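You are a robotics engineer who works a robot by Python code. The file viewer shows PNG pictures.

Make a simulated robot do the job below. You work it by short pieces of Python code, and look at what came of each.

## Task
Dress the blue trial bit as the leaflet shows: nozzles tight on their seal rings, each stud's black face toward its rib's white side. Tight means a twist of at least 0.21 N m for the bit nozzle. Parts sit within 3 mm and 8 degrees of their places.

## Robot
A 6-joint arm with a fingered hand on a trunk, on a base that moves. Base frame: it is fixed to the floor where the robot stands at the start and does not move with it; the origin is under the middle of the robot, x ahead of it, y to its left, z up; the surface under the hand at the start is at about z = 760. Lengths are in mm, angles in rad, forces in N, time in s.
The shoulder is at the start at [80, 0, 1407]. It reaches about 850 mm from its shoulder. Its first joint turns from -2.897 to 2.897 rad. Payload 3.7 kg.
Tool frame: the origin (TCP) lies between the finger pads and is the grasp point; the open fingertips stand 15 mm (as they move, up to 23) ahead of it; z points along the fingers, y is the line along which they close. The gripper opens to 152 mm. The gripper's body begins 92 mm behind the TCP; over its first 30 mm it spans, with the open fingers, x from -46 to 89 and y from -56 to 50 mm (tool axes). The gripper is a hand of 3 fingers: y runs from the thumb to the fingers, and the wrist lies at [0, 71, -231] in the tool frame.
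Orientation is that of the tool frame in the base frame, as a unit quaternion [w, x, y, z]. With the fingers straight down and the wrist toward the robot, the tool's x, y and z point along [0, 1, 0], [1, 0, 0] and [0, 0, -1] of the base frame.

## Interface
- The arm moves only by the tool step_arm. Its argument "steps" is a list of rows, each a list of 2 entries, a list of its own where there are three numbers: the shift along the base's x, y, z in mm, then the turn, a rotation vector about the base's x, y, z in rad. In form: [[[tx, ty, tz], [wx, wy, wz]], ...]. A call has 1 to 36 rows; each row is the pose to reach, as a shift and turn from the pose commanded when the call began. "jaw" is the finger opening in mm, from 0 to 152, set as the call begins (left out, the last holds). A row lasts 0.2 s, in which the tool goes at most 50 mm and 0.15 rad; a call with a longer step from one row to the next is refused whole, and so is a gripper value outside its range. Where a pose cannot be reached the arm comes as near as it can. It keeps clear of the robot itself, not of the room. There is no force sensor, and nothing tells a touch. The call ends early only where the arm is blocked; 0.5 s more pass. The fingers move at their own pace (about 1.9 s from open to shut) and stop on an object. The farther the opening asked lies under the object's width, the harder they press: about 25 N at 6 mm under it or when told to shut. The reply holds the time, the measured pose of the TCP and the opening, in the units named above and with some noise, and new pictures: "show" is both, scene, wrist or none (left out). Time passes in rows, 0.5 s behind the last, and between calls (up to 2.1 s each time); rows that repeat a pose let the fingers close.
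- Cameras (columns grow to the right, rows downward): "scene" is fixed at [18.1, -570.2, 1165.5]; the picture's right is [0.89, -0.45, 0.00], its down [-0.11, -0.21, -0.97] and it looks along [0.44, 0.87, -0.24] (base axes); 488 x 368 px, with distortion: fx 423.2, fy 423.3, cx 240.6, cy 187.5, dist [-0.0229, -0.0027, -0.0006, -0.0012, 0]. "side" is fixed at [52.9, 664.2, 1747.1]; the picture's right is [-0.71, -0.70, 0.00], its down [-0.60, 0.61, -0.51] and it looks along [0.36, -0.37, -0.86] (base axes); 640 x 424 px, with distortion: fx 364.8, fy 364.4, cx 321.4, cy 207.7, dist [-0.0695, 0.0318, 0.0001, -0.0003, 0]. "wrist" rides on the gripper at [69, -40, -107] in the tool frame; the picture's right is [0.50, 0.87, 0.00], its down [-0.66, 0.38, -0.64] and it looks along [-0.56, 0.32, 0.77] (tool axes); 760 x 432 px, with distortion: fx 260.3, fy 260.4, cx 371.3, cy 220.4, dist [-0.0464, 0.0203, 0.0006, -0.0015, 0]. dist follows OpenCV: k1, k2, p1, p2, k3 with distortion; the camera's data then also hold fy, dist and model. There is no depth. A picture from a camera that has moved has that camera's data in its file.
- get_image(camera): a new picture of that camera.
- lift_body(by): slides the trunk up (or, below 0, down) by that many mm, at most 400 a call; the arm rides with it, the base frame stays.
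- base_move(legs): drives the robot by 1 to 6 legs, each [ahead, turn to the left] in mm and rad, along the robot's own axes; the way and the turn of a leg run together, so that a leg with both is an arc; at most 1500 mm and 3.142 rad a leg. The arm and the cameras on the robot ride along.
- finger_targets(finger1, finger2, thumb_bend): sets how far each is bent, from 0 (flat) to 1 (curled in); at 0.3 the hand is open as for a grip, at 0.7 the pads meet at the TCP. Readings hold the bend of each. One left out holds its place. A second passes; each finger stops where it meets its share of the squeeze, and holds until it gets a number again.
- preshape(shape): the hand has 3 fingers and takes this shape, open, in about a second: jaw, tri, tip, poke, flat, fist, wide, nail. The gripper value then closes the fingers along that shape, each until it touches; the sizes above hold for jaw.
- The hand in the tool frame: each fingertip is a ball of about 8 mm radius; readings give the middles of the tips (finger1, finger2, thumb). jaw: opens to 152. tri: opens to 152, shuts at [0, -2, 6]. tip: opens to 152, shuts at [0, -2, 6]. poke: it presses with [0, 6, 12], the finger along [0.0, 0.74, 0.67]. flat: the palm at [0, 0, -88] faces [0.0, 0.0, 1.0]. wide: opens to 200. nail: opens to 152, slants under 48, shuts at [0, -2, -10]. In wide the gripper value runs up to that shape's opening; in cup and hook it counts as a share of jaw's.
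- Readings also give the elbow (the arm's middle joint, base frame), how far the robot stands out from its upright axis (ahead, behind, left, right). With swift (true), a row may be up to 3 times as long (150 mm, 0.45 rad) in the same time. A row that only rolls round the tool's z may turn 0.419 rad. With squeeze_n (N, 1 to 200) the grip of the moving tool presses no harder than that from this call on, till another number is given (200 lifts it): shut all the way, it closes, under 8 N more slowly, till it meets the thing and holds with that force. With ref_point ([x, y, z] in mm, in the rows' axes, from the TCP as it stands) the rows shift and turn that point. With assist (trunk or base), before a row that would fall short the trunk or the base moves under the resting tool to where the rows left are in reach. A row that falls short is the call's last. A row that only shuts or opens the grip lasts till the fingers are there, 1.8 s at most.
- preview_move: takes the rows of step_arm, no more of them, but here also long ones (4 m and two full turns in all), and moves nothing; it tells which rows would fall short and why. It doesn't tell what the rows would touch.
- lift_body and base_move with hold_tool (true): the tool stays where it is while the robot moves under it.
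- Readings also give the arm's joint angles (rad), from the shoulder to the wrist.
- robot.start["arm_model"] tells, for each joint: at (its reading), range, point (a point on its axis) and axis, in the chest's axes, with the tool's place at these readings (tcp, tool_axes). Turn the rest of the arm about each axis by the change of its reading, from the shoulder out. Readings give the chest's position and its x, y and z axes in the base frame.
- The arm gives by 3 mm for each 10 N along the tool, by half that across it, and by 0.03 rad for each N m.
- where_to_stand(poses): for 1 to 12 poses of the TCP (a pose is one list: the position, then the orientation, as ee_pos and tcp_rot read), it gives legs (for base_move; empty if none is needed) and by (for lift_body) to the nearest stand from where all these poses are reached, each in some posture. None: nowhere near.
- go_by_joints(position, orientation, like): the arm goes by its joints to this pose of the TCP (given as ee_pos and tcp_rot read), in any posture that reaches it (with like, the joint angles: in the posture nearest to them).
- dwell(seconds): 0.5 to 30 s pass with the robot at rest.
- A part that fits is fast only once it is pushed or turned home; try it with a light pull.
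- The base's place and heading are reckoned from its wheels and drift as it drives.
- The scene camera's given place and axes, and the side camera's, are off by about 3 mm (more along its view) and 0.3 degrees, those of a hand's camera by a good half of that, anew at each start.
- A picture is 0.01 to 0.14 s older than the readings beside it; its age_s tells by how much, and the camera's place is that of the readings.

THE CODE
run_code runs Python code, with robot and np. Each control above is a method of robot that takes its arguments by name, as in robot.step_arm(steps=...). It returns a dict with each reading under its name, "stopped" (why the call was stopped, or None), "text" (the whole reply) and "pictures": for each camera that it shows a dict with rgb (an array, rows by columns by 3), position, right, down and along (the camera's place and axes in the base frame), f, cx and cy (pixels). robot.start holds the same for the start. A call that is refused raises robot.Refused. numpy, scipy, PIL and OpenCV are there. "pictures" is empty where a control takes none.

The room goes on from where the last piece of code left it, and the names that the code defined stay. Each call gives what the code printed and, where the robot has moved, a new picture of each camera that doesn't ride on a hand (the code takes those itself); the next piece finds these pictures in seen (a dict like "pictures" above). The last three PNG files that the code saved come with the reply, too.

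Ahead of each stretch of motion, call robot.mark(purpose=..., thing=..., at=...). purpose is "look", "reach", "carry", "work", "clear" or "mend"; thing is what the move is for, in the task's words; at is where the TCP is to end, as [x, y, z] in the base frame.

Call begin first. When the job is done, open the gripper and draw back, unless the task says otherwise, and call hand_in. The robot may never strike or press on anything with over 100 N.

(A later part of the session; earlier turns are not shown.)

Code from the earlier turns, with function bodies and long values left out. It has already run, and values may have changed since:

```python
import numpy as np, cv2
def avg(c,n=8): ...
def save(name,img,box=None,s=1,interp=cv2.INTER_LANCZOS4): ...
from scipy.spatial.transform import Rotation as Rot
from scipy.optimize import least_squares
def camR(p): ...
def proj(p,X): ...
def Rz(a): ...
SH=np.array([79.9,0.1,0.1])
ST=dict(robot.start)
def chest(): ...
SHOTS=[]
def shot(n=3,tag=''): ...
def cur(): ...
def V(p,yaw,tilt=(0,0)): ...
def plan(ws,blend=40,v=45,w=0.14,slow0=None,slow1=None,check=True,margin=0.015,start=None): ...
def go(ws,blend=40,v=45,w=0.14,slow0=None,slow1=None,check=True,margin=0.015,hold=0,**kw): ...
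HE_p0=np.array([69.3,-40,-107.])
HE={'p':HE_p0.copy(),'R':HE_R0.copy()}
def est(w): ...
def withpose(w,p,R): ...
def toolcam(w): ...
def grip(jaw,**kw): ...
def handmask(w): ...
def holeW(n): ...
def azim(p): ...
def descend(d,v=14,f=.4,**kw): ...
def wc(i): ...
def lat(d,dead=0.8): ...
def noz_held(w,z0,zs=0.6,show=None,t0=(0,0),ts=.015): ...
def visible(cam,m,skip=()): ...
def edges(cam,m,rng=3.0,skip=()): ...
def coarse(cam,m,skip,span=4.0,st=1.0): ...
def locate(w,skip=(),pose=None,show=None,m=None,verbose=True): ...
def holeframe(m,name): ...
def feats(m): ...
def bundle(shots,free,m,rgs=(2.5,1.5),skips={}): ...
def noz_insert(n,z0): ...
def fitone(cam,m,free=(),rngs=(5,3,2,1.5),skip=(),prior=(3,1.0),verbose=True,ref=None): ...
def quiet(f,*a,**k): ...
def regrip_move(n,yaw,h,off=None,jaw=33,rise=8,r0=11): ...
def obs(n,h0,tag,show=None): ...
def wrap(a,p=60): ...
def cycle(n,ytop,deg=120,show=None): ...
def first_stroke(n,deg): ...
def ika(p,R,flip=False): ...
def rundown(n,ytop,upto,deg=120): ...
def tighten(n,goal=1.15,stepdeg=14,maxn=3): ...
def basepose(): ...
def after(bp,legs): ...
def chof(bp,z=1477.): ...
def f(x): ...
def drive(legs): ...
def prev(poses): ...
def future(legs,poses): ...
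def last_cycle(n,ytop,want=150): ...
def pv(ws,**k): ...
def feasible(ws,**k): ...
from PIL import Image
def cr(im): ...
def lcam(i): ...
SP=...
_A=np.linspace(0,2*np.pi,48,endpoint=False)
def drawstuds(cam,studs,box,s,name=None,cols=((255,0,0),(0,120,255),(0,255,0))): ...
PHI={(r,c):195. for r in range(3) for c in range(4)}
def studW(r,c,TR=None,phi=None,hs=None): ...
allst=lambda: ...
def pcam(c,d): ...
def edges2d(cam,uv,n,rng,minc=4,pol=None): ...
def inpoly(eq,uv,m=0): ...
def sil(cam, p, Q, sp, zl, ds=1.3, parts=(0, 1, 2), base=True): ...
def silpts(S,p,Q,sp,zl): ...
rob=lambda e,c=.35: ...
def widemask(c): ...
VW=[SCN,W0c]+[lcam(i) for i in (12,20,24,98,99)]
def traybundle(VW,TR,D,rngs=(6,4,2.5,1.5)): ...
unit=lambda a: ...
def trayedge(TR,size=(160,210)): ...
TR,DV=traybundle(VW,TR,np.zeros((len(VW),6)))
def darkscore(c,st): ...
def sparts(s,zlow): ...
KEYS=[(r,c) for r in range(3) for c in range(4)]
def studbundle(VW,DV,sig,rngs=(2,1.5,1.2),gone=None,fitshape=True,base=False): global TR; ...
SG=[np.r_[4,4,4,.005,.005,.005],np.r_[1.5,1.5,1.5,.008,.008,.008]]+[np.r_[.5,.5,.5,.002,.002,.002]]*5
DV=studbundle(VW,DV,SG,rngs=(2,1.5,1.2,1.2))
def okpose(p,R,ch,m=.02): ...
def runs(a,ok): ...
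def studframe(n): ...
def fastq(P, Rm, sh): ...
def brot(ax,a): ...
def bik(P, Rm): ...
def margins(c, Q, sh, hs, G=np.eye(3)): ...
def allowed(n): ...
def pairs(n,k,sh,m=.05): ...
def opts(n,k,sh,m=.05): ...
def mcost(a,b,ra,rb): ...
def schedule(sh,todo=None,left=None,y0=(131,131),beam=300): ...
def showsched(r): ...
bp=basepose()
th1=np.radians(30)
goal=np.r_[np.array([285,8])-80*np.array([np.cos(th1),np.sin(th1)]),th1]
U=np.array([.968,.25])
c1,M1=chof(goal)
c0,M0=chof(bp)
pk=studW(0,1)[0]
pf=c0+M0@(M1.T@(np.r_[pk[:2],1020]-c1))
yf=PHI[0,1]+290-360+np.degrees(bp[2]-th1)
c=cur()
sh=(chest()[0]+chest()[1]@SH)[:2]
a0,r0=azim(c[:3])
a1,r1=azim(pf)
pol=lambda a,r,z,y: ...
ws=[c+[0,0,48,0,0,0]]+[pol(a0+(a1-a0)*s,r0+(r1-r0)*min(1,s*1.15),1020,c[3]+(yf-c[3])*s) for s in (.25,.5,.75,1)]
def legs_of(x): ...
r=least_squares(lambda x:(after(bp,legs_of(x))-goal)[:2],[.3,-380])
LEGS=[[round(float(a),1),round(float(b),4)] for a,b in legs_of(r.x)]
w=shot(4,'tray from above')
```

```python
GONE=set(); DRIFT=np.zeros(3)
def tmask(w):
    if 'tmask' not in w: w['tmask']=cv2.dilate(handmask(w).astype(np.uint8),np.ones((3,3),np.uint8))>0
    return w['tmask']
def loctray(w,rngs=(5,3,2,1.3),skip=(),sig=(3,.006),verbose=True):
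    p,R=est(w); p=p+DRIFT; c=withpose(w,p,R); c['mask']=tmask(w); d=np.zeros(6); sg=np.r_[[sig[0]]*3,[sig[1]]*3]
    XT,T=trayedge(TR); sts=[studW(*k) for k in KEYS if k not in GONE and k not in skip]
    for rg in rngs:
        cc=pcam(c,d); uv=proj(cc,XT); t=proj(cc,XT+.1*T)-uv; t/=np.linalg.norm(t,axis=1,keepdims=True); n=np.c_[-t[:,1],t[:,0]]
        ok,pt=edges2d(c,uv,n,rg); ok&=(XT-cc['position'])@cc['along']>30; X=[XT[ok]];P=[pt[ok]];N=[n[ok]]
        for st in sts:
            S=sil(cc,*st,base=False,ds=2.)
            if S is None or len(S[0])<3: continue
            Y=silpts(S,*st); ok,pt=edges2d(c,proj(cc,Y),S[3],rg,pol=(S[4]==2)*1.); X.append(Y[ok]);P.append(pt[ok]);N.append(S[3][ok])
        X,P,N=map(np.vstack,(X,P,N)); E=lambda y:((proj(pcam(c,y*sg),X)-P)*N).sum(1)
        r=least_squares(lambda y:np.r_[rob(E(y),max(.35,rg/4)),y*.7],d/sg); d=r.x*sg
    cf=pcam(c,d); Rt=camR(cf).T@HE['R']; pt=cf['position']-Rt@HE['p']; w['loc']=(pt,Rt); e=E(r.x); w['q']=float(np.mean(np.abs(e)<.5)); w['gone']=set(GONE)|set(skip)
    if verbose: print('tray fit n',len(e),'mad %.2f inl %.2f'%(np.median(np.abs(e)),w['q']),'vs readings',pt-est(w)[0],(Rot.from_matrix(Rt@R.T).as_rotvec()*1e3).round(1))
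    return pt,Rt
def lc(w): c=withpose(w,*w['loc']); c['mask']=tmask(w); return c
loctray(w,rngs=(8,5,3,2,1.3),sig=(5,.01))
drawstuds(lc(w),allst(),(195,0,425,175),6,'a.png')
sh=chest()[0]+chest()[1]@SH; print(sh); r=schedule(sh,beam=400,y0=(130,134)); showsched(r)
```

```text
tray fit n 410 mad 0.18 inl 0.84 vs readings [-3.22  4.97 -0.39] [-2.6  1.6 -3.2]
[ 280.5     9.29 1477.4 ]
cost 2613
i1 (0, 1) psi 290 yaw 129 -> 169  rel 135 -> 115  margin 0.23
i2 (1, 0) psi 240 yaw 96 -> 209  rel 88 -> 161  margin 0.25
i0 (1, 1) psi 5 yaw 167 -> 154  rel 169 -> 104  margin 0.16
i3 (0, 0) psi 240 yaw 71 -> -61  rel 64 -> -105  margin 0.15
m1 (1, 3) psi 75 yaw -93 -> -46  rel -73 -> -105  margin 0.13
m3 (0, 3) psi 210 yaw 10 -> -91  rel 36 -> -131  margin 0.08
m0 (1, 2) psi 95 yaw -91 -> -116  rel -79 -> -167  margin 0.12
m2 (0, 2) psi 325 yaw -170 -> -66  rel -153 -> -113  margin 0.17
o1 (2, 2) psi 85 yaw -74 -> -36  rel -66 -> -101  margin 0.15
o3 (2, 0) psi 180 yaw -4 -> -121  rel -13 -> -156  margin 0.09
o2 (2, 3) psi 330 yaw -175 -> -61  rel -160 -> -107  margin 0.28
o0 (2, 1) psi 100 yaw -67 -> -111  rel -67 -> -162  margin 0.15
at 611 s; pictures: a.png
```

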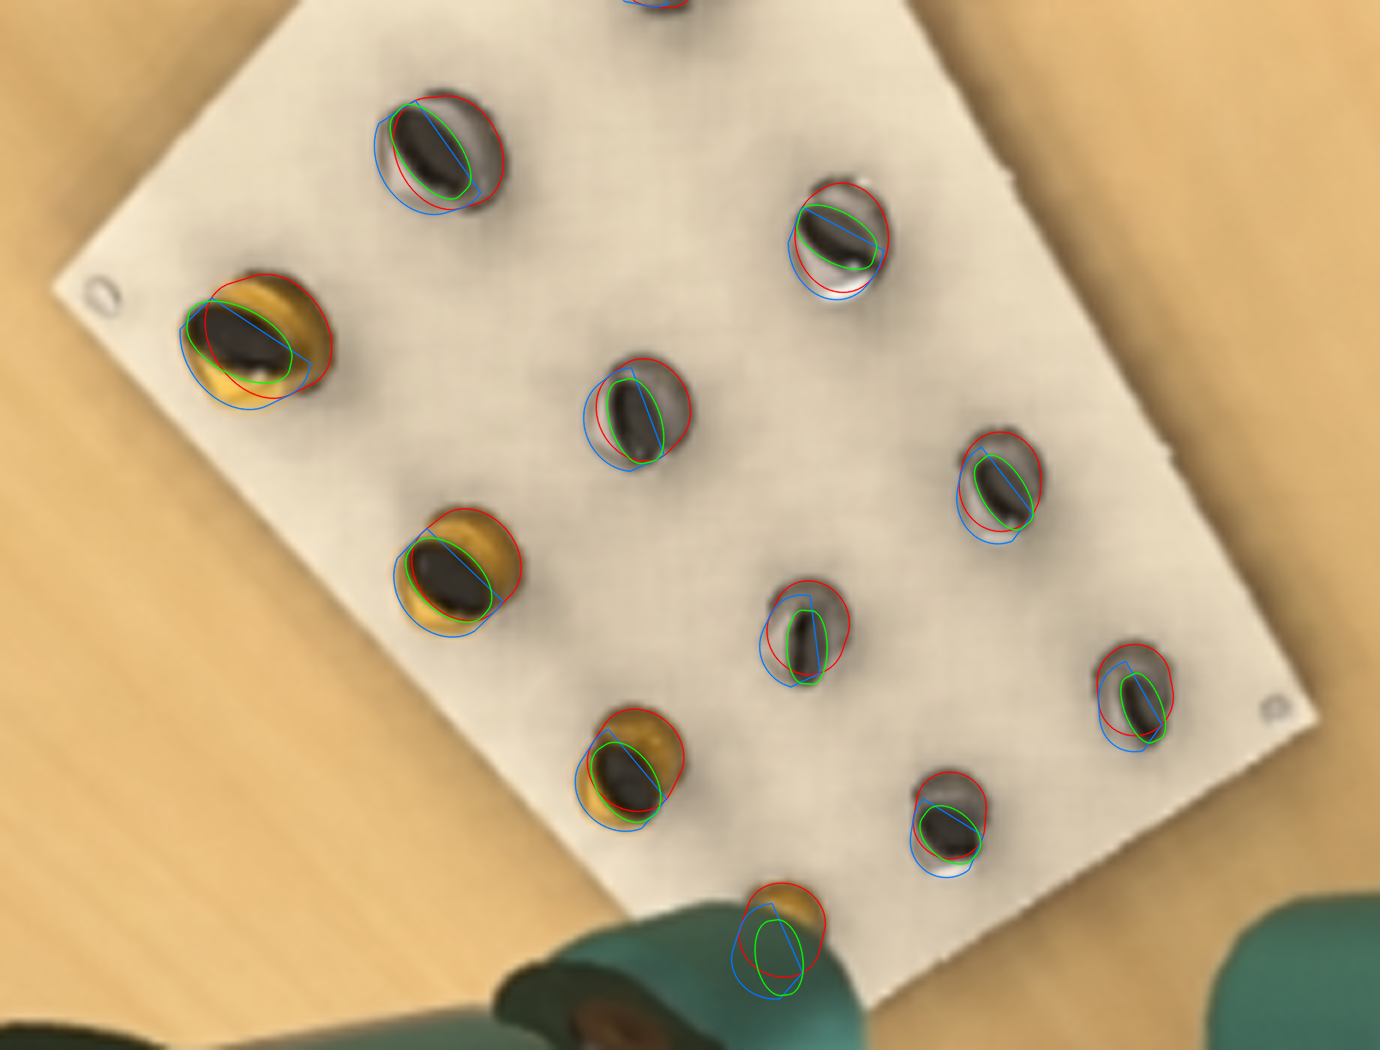

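```python
DRIFT=np.array([-2.5,4.,0]); ZT=TR[2]
k=(0,1); pk=studW(*k)[0]; tg=np.r_[pk[:2],ZT+49]-DRIFT
robot.mark(purpose='reach',thing='first grey stud',at=[float(x) for x in np.r_[tg[:2],ZT+14].round()])
go([V(tg+[0,0,50],129.5),V(tg,129.5)],blend=30,slow1=(25,18),jaw=28)
w=shot(4,'over stud'); loctray(w); print(w['loc'][0]-pk, ST['fingertips'])
drawstuds(lc(w),allst(),(150,0,600,300),3.4,'a.png'); save('b.png',w['rgb'],(320,90,420,190),10)
```

```text
t 613.2 p [506.3 -17.4 826.8] yaw 129.7 z [-0.003, 0.001, -1.0] d [0.04 0.06 1.91] w 28.6 q [0.391, -0.304, 0.0, 1.682, -0.672, -1.079, -1.88] stop None chest [212.2, -31.7, 1477.3]
shot 163 over stud
tray fit n 675 mad 0.32 inl 0.69 vs readings [-3.54  4.54 -0.78] [-2.8 -0.4 -4.4]
[-1.38  1.   39.15] [[18.8, 10.8, 6.0], [-18.3, 11.6, 7.0], [0.0, -21.8, 6.3]]
at 613 s; pictures: scene, side, a.png, b.png
```

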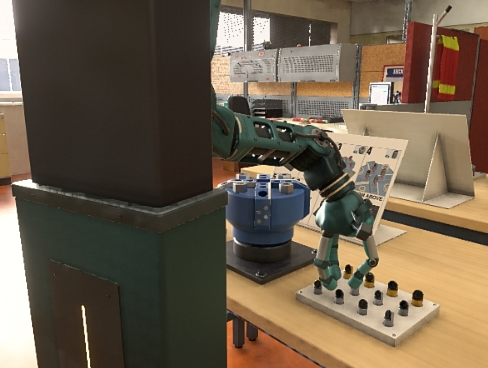

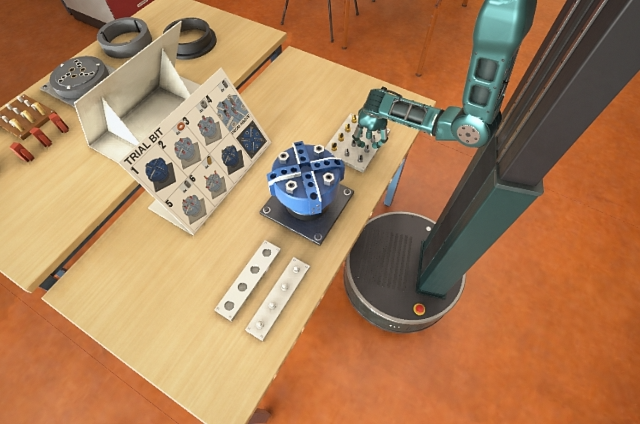

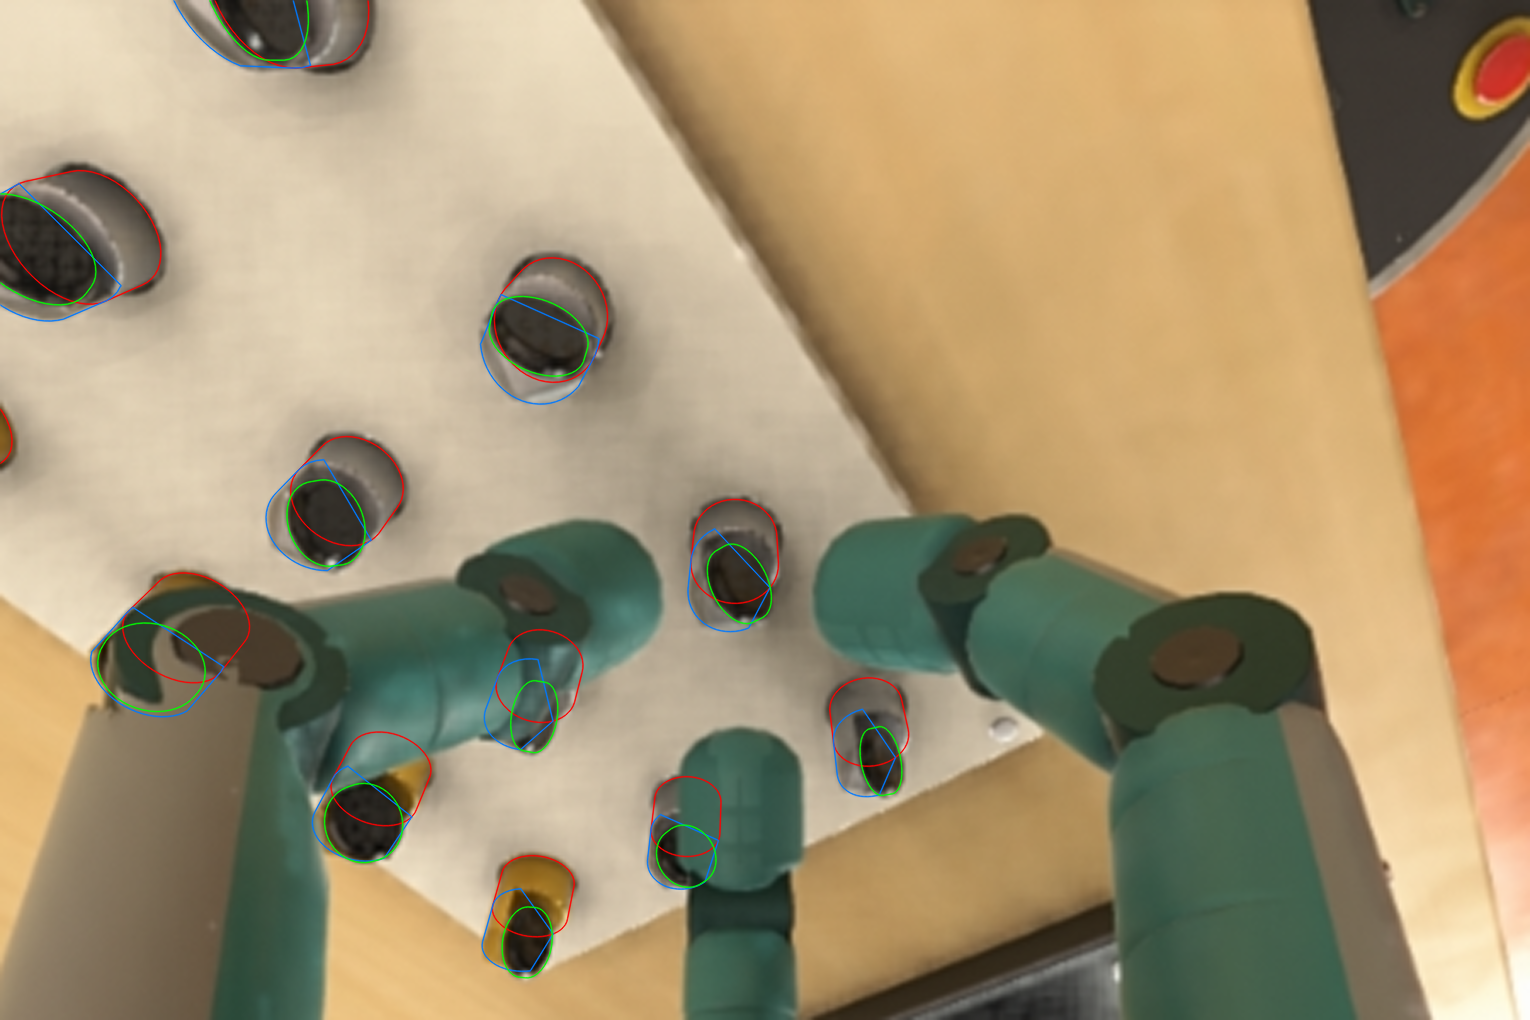

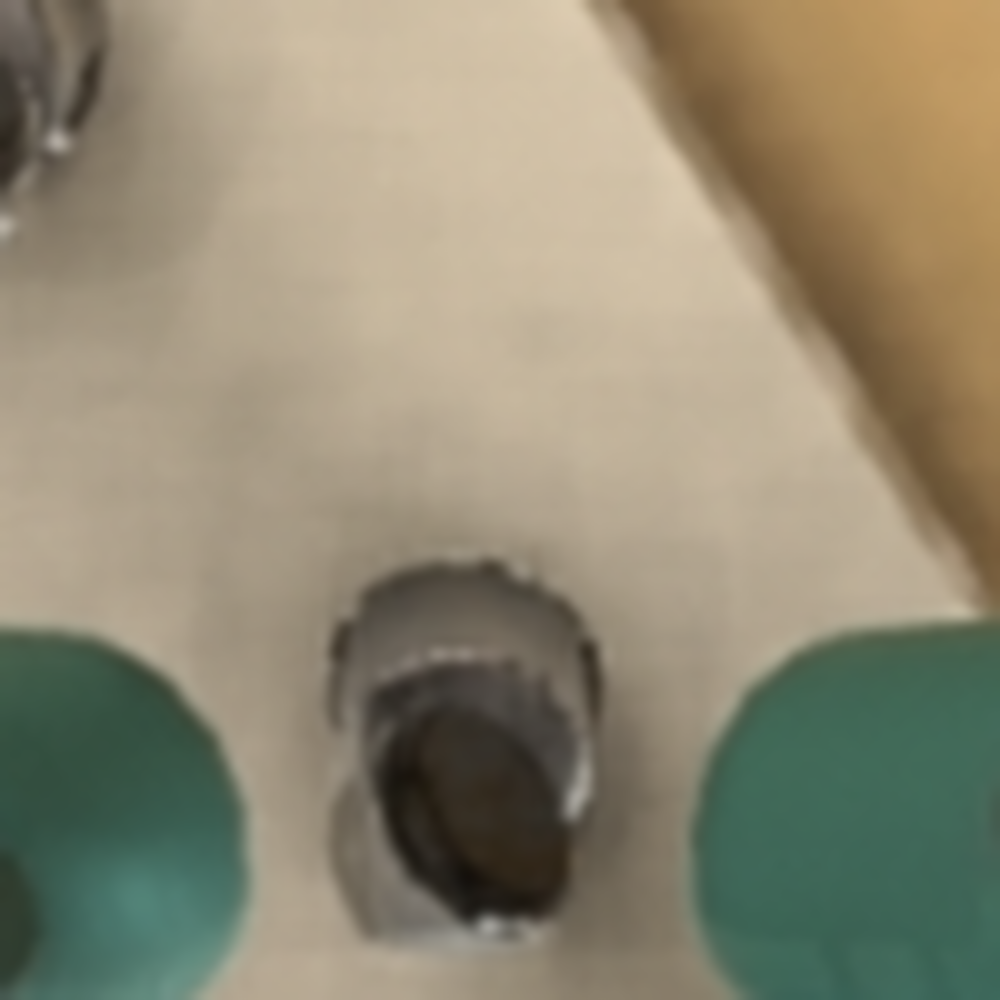

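```python
save('a.png',w['rgb'],(130,0,360,180),6.5)
VW2=VW+[lc(SHOTS[162]),lc(SHOTS[163])]; SG2=SG+[np.r_[3,3,1,.004,.004,.004]]*2; DV2=np.r_[DV,np.zeros((2,6))]
DV2=studbundle(VW2,DV2,SG2,rngs=(1.6,1.3))
drawstuds(pcam(VW2[-1],DV2[-1]),allst(),(130,0,400,200),5.5,'b.png');
```

```text
[558.43 -25.36 775.97   0.25  50.    50.  ] mad 0.18036685685884085 5937
[[ 2.7  8.  -0.5  0.3 -1.2  1.1]
 [ 2.5  3.9 -0.8  5.7 -1.3  4.6]
 [-0.6  0.6  0.3 -2.6  1.6 -2.5]
 [ 0.  -0.3  0.   0.1  0.7  0.6]
 [ 0.1 -0.3 -0.   0.3  0.8  0.8]
 [ 0.1 -0.3 -0.1 -0.  -0.   0. ]
 [ 0.1 -0.3 -0.1 -0.6  0.2 -0.2]
 [-0.1  0.1  0.  -0.1 -0.3 -0.1]
 [-0.  -0.1 -0.   0.7 -0.7  0.4]]
g {'R': 8.03, 'H': 8.55, 'xb': 1.75, 'xt': -2.28, 'sl': -0.31, 'rd': 7.0, 't': 2.17, 'xc': 2.45, 'zc': 8.78, 'be': 0.31, 'hs': 10.78}
o {'R': 9.47, 'H': 9.59, 'xb': 2.04, 'xt': -2.35, 'sl': -0.31, 'rd': 8.61, 't': 1.78, 'xc': 2.23, 'zc': 9.57, 'be': 0.3, 'hs': 11.24}
[[192.5 201.  218.5 159.7]
 [216.3 161.8 174.1 192.8]
 [175.4 193.4 201.3 217.8]]
at 613 s; pictures: a.png, b.png
```

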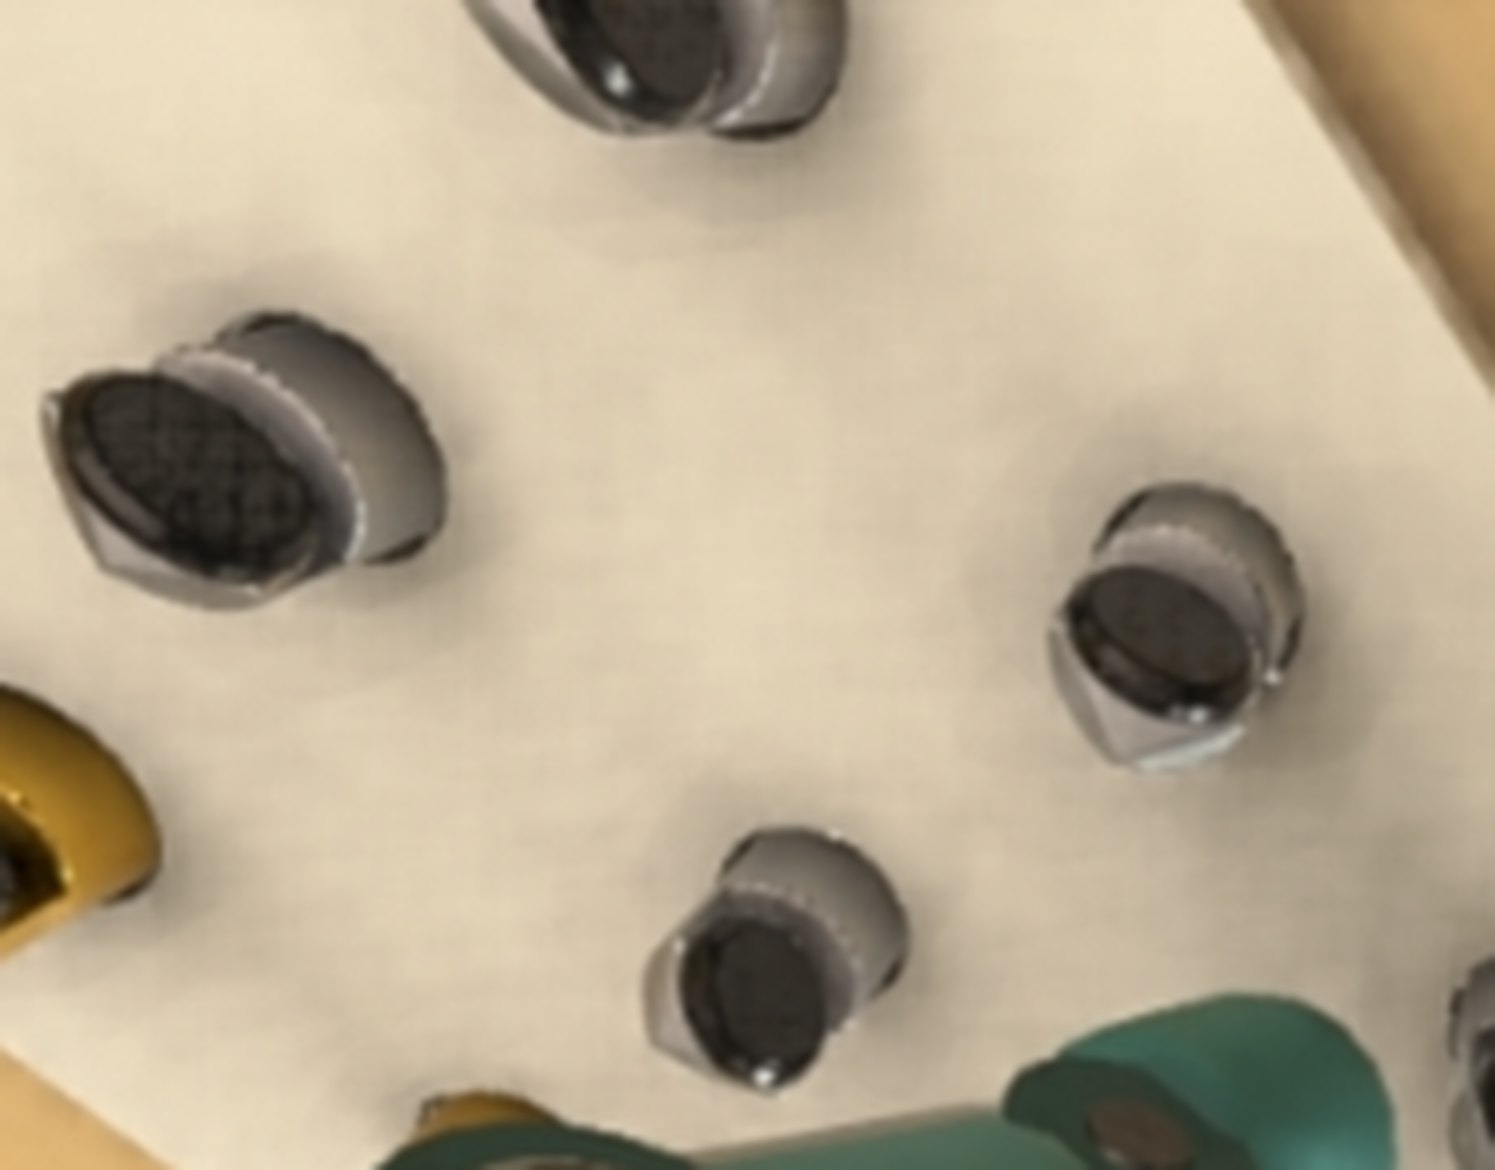

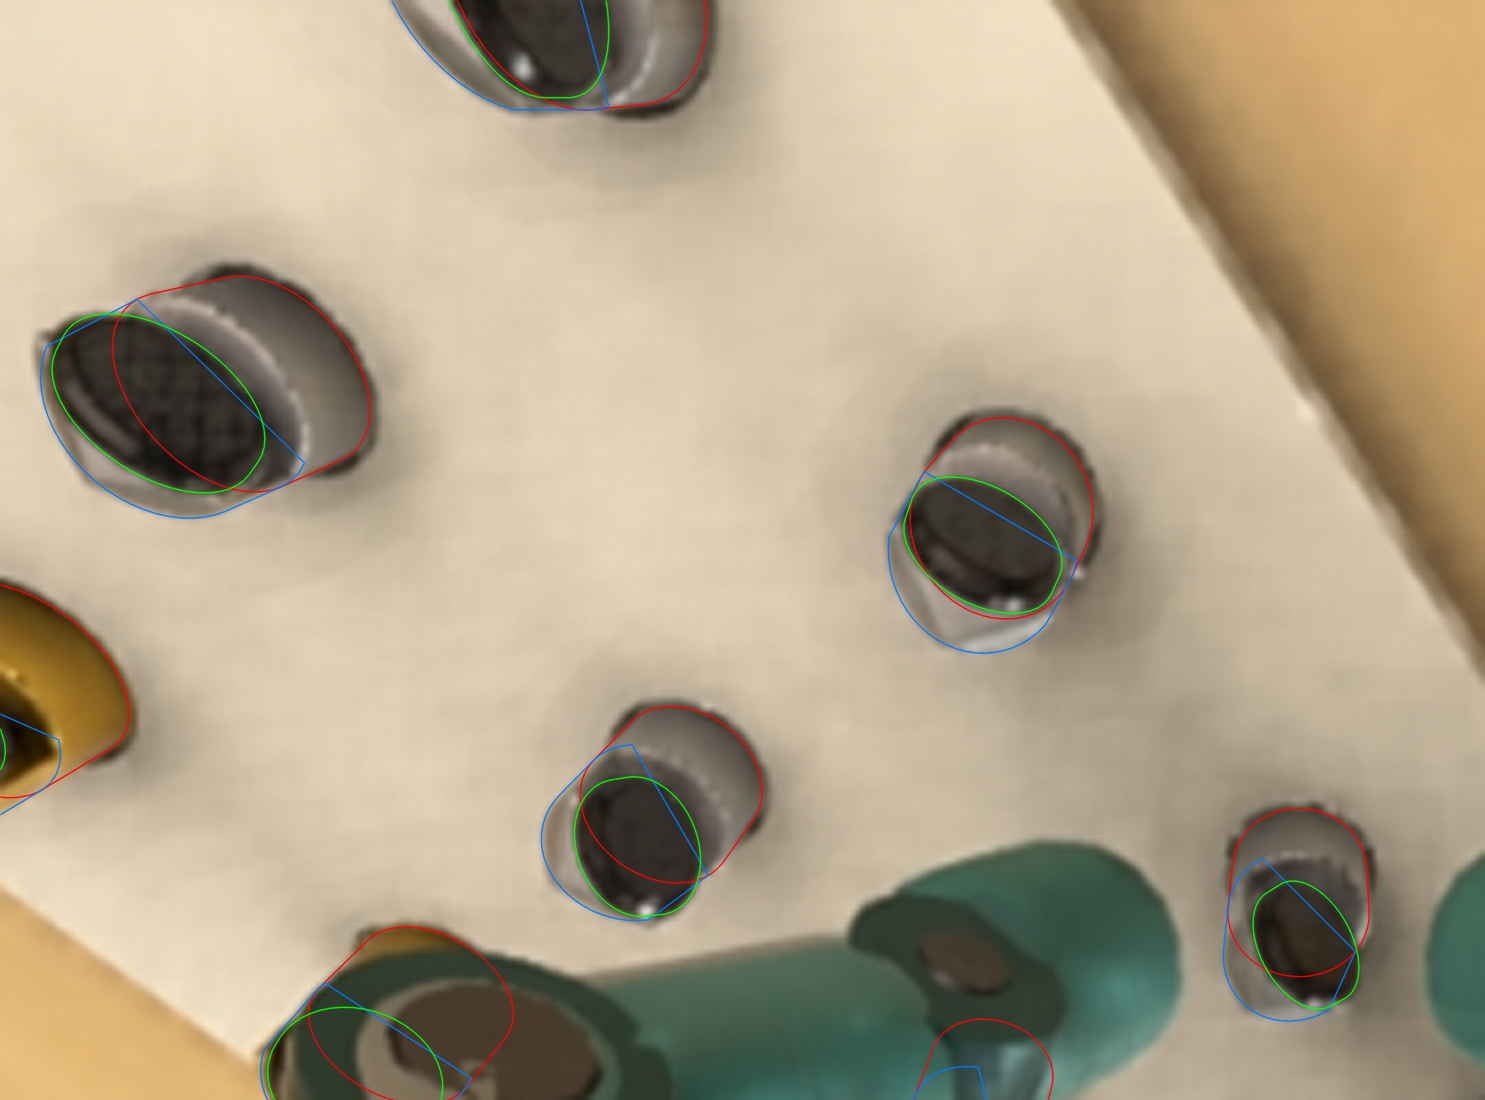

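```python
pt,Rt=loctray(w); pk=studW(*k)[0]; ZT=TR[2]
d=np.r_[pk[:2],ZT+15.6]-pt; print(d)
descend(lat(d,.4),v=14)
w=shot(3,'at stud'); pt,Rt=loctray(w); print('tcp over tray',pt-np.r_[pk[:2],ZT],Rt[:,2])
drawstuds(lc(w),allst(),(250,60,500,290),5,'a.png');
```

```text
tray fit n 687 mad 0.25 inl 0.75 vs readings [-3.53  4.49 -0.71] [-2.4 -0.7 -4.1]
[  1.42  -0.95 -34.26]
t 614.5 p [508.  -17.9 793. ] yaw 129.7 z [0.0, 0.0, -1.0] d [0.65 0.28 2.37] w 28.6 q [0.391, -0.258, 0.0, 1.508, -0.723, -0.979, -1.784] stop None chest [212.1, -31.7, 1477.3]
shot 164 at stud
tray fit n 810 mad 0.31 inl 0.70 vs readings [-3.94  4.24 -0.71] [-0.4  2.3 -4.8]
tcp over tray [ 0.55  0.79 15.38] [-0. -0. -1.]
at 615 s; pictures: scene, side, a.png
```

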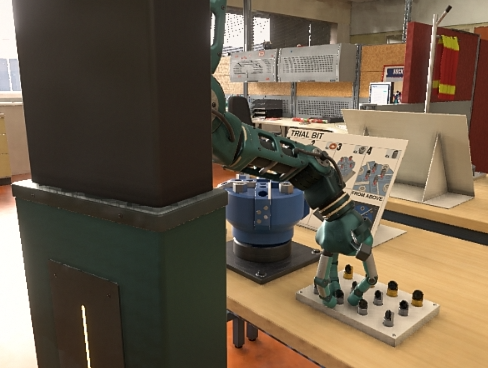

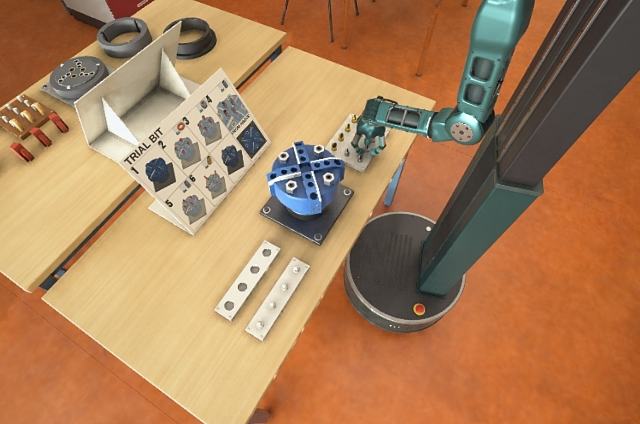

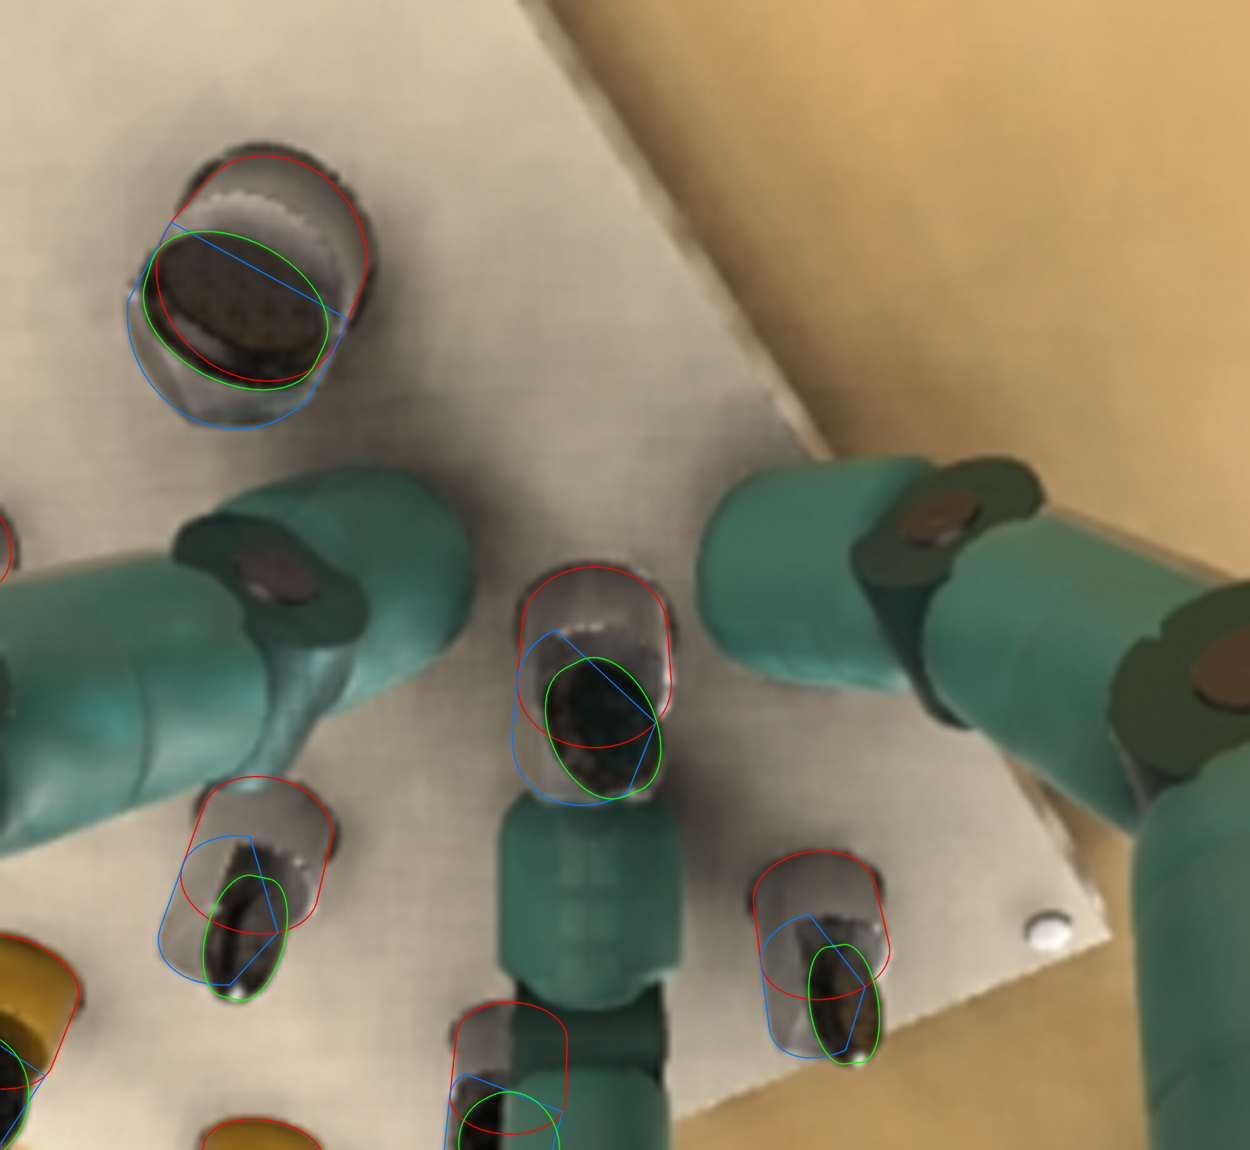

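```python
grip(0,squeeze_n=16)
w1=shot(3,'stud gripped'); pt,Rt=loctray(w1); print('tcp over tray',pt-np.r_[pk[:2],ZT])
robot.mark(purpose='carry',thing='first grey stud',at=[float(x) for x in (holeW('i1')[0]+[0,0,14]).round()])
c=cur(); go([c+[0,0,15,0,0,0],c+[0,0,48,0,0,0]],blend=5,v=22,slow0=(14,8))
GONE.add(k); w2=shot(4,'stud lifted'); loctray(w2); print(ST['fingertips'])
im=np.hstack([x['rgb'][120:260,310:430] for x in (w1,w2)]); save('a.png',im,None,7)
```

```text
t 616.0 p [508.5 -18.2 792.7] yaw 129.7 z [0.0, 0.0, -1.0] d [ 1.15 -0.02  2.07] w 12.5 q [0.394, -0.257, 0.0, 1.506, -0.723, -0.976, -1.785] stop None chest [212.0, -31.8, 1477.3]
tips [[11.9, 6.5, 4.7], [-13.1, 7.1, 4.9], [-0.5, -11.6, 5.2]] [0.68, 0.67, 0.67]
shot 165 stud gripped
tray fit n 779 mad 0.28 inl 0.71 vs readings [-2.9   4.65 -1.38] [-1.2  0.3 -3.9]
tcp over tray [ 1.15  0.45 15.1 ]
t 617.5 p [507.3 -18.  841.6] yaw 129.7 z [0.0, 0.0, -1.0] d [-0.05  0.18  2.97] w 12.5 q [0.389, -0.311, 0.0, 1.747, -0.656, -1.121, -1.916] stop None chest [212.1, -31.7, 1477.3]
shot 166 stud lifted
tray fit n 529 mad 0.23 inl 0.79 vs readings [-2.97  5.11 -0.  ] [-1.9  0.6 -3.9]
[[11.9, 6.5, 4.7], [-13.1, 7.1, 4.9], [-0.5, -11.6, 5.2]]
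at 618 s; pictures: scene, side, a.png
```

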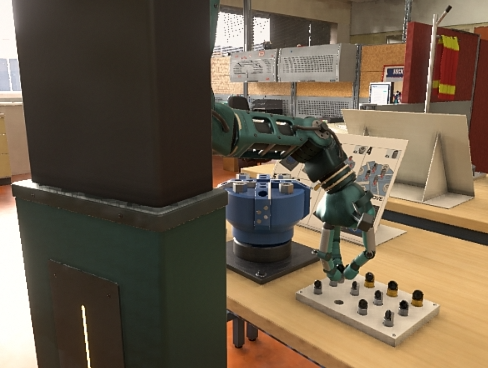

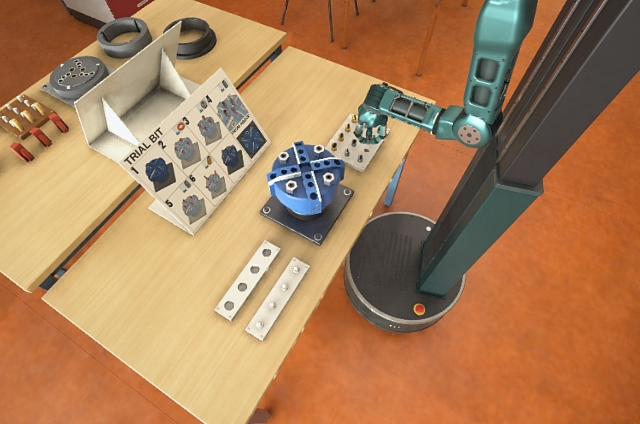

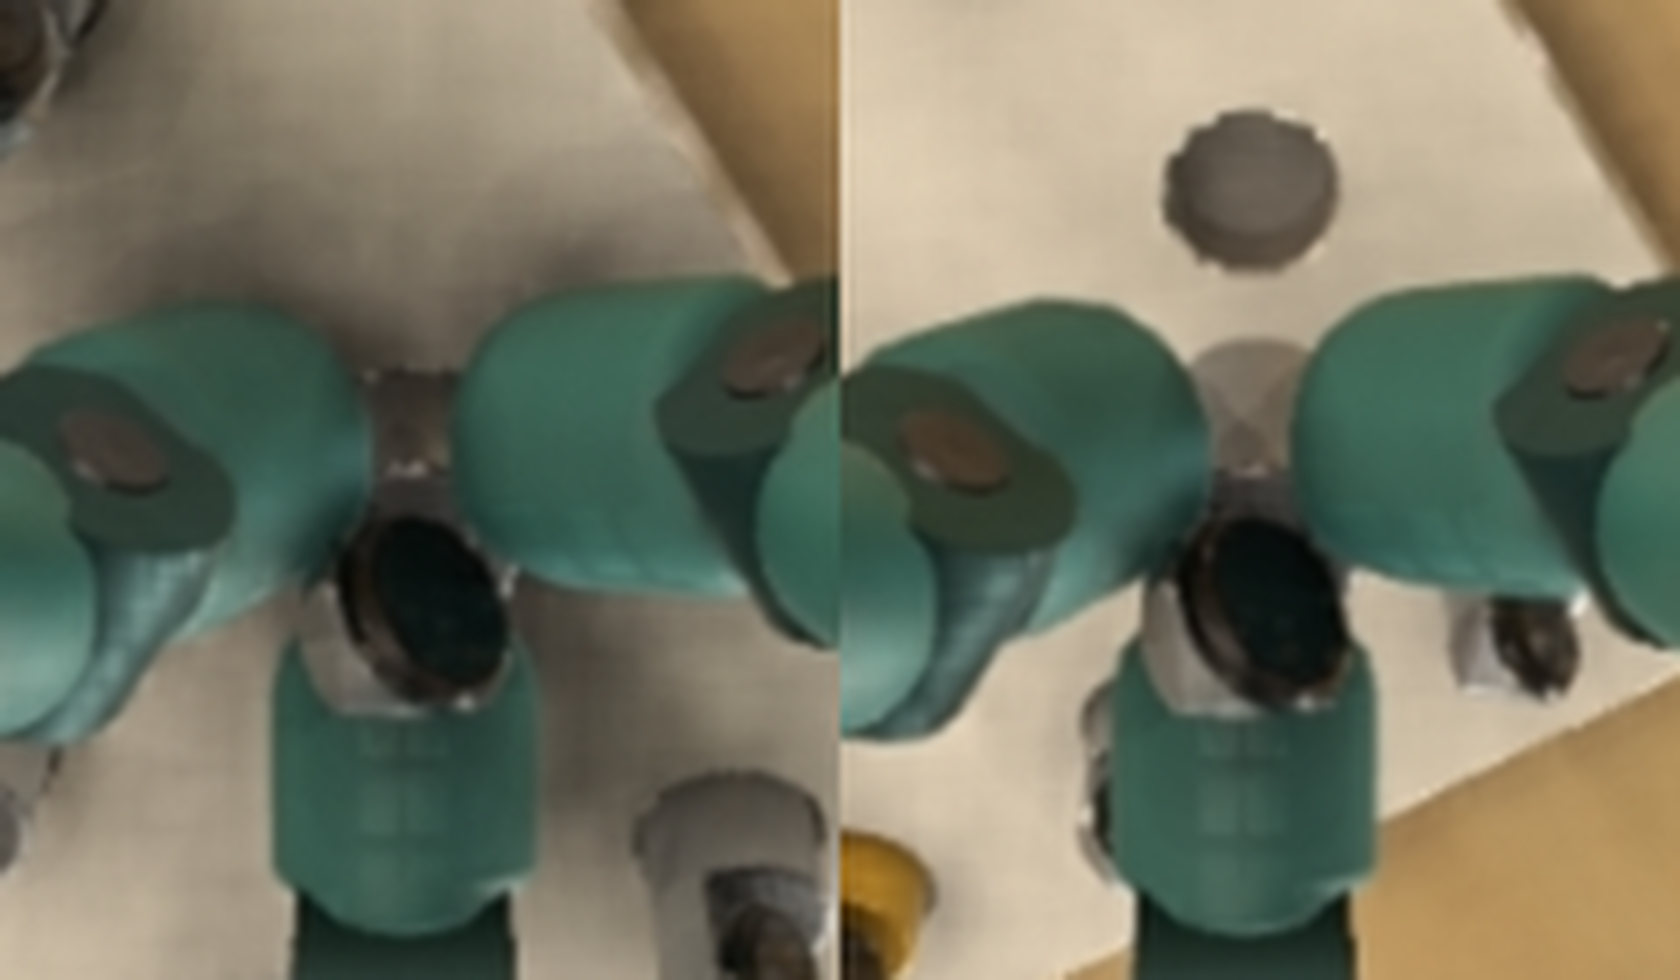

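```python
def inhand_from(w,k):
    pt,Rt=w['loc']; p,Q,sp,zl=studW(*k); return Rt.T@(p-pt),Rt.T@Q
def fitstud(cam,p,Q,sp,zl,sig=(1,1,1,.02,.02,.08),rngs=(2.5,1.8,1.3),parts=(0,1,2),base=True,fitL=False,verbose=True,wts=(1,.5,1)):
    # pose of one stud (shift in its own axes, turn about its shoulder)
    sg=np.r_[sig,3 if fitL else 1e-6]; x=np.zeros(7)
    mk=lambda x:(p+Q@x[:3],Q@Rot.from_rotvec(x[3:6]).as_matrix(),sp,zl-x[6])
    for rg in rngs:
        S=sil(cam,*mk(x),base=base,ds=1.,parts=parts); ok,pt=edges2d(cam,proj(cam,silpts(S,*mk(x))),S[3],rg,pol=(S[4]==2)*1.)
        S=[a[ok] for a in S]; pt=pt[ok]; E=lambda y:((proj(cam,silpts(S,*mk(y*sg)))-pt)*S[3]).sum(1); wt=np.array(wts)[S[4]]
        r=least_squares(lambda y:np.r_[rob(E(y),.45)*wt,y*.7],x/sg); x=r.x*sg
    e=E(r.x)
    if verbose: print('stud fit n',np.bincount(S[4],minlength=3),'mad %.2f'%np.median(np.abs(e)),'shift',x[:3],'turn deg',np.degrees(x[3:6]).round(1),'dL %.2f'%x[6])
    return mk(x),(pt,e)
def showstud(cam,st,ed=None,name=None,s=10,half=(42,48)):
    u=proj(cam,st[0]); box=(int(u[0]-half[0]),int(u[1]-half[1]),int(u[0]+half[0]),int(u[1]+half[1])); box=(max(box[0],0),max(box[1],0),box[2],box[3])
    im=drawstuds(cam,[st],box,s)
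    if ed is not None:
        for q,e in zip(*ed): cv2.circle(im,tuple(np.round((q-box[:2]+.5)*s-.5).astype(int).tolist()),2,(255,255,0) if abs(e)<.6 else (255,0,255),-1)
    if name: Image.fromarray(im).save(name)
    return im
ph,Qh=inhand_from(w1,k); print(ph,Qh)
tc2=toolcam(w2); tc2['mask']=None
st,ed=fitstud(tc2,ph,Qh,SP['g'],-15.5,parts=(2,),sig=(.5,.5,.7,.01,.01,.06))
# bottom edge of the shank
u=proj(tc2,st[0]+st[1]@[0,0,-15.5]); 
for L in (14,15,16,17):
    X=st[0]+(np.c_[8*np.cos(_A),8*np.sin(_A),0*_A-L])@st[1].T; print(L,proj(tc2,X)[:,1].min())
col=w2['rgb'][160:176,368:372].mean((1,2)); print(np.round(col))
showstud(tc2,st,ed,'a.png')
sc=avg('scene',6); scc=pcam(sc,DV2[0]); pt,Rt=w2['loc']; save('b.png',sc['rgb'],(315,240,375,300),16)
for L in (14,15,16): print(proj(scc,pt+Rt@(st[0]+st[1]@[0,0,-L])))
```

```text
[1.17 0.38 4.31] [[ 0.95  0.32  0.  ]
 [ 0.32 -0.95  0.  ]
 [ 0.   -0.   -1.  ]]
stud fit n [ 0  0 80] mad 0.25 shift [-0.74  0.21  0.37] turn deg [-0.1 -0.2  4.1] dL 0.00
14 171.2139921568861
15 170.2965632936414
16 169.38913591930054
17 168.49154998516624
[165. 166. 165. 164. 165. 166. 166. 162. 134. 110. 107. 108. 108. 108. 107. 104.]
[339.67 278.65]
[339.64 279.15]
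[339.61 279.66]
at 618 s; pictures: a.png, b.png
```

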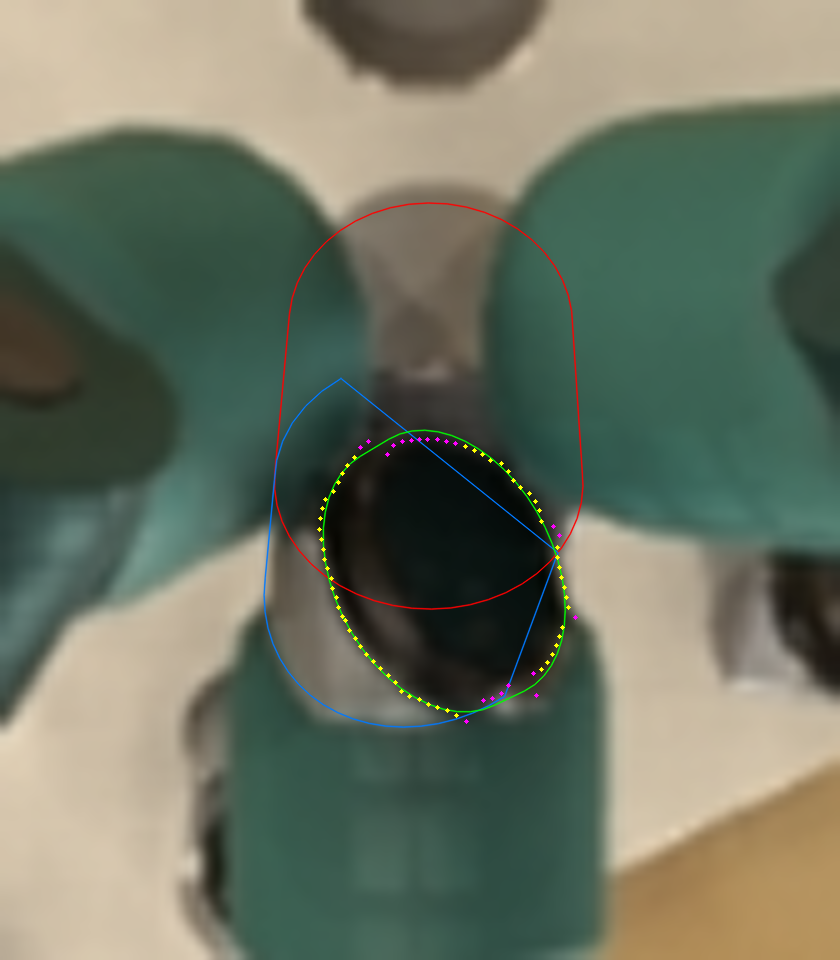

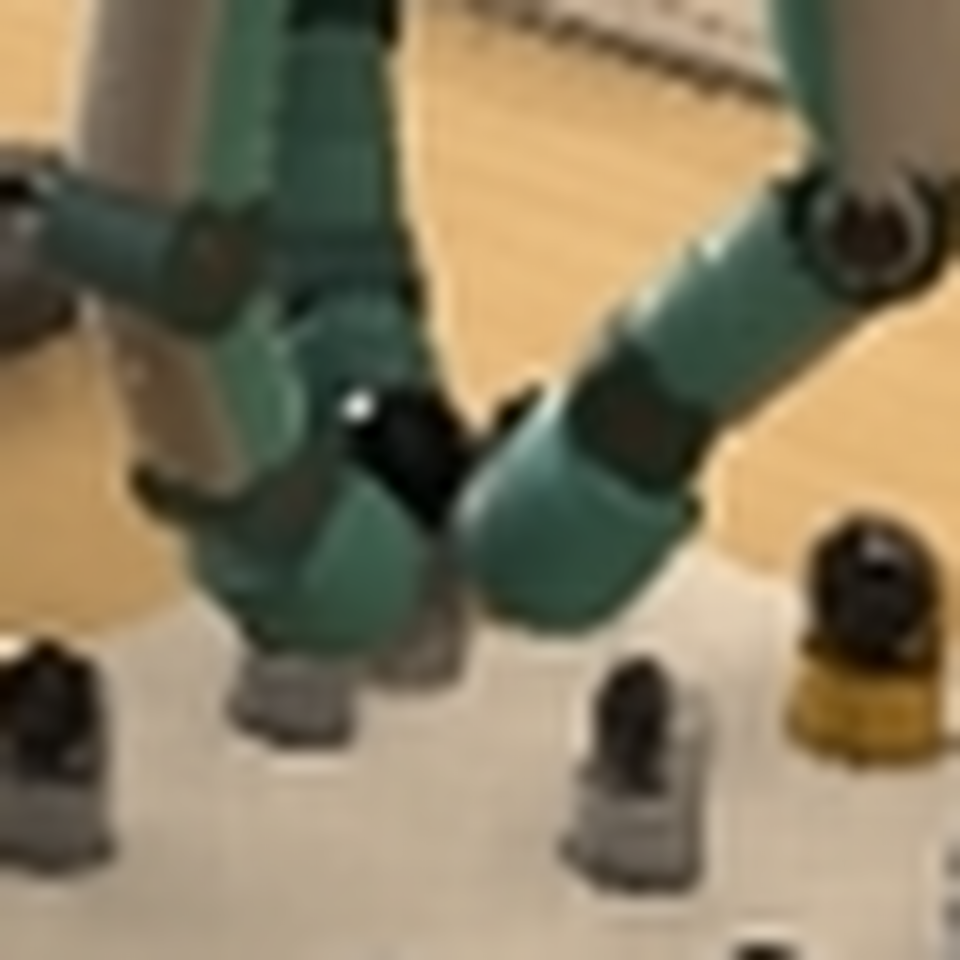

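```python
ims=[]
for i in (163,164,165):
    c=lc(SHOTS[i]); c['mask']=None; p,Q,sp,zl=studW(*k)
    st,ed=fitstud(c,p,Q,sp,zl,sig=(.7,.7,.15,.004,.004,.08),base=False,parts=(0,1,2) if i<165 else (1,2),wts=(1,.3,1)); ims.append(showstud(c,st,ed,s=8,half=(30,42)))
    pt,Rt=SHOTS[i]['loc']; print(i,'in tool',Rt.T@(st[0]-pt),'facing',np.degrees(np.arctan2(st[1][1,0],st[1][0,0]))%360)
Image.fromarray(np.hstack(ims)).save('a.png')
print(HE['p'],HE_p0)
T3=np.array(ST['fingertips'])[:,:2]; A=2*(T3[1:]-T3[0]); print('tips centre',np.linalg.solve(A,(T3[1:]**2).sum(1)-(T3[0]**2).sum()))
```

```text
stud fit n [17 28 63] mad 0.20 shift [ 0.   -0.14 -0.01] turn deg [0.  0.  1.8] dL 0.00
163 in tool [-0.58 -1.49 39.08] facing 202.80900947083396
stud fit n [25 21 78] mad 0.21 shift [ 0.04 -0.05 -0.02] turn deg [-0.1 -0.1  2.5] dL 0.00
164 in tool [ 0.94 -0.2   4.62] facing 203.5142488588935
stud fit n [ 0 31 82] mad 0.27 shift [-0.96  0.11 -0.  ] turn deg [-0.  -0.   4.7] dL 0.00
165 in tool [ 0.3  -0.03  4.32] facing 205.71724628205536
[  69.09  -38.43 -106.97] [  69.3  -40.  -107. ]
tips centre [-0.72  1.85]
at 618 s; pictures: a.png
```

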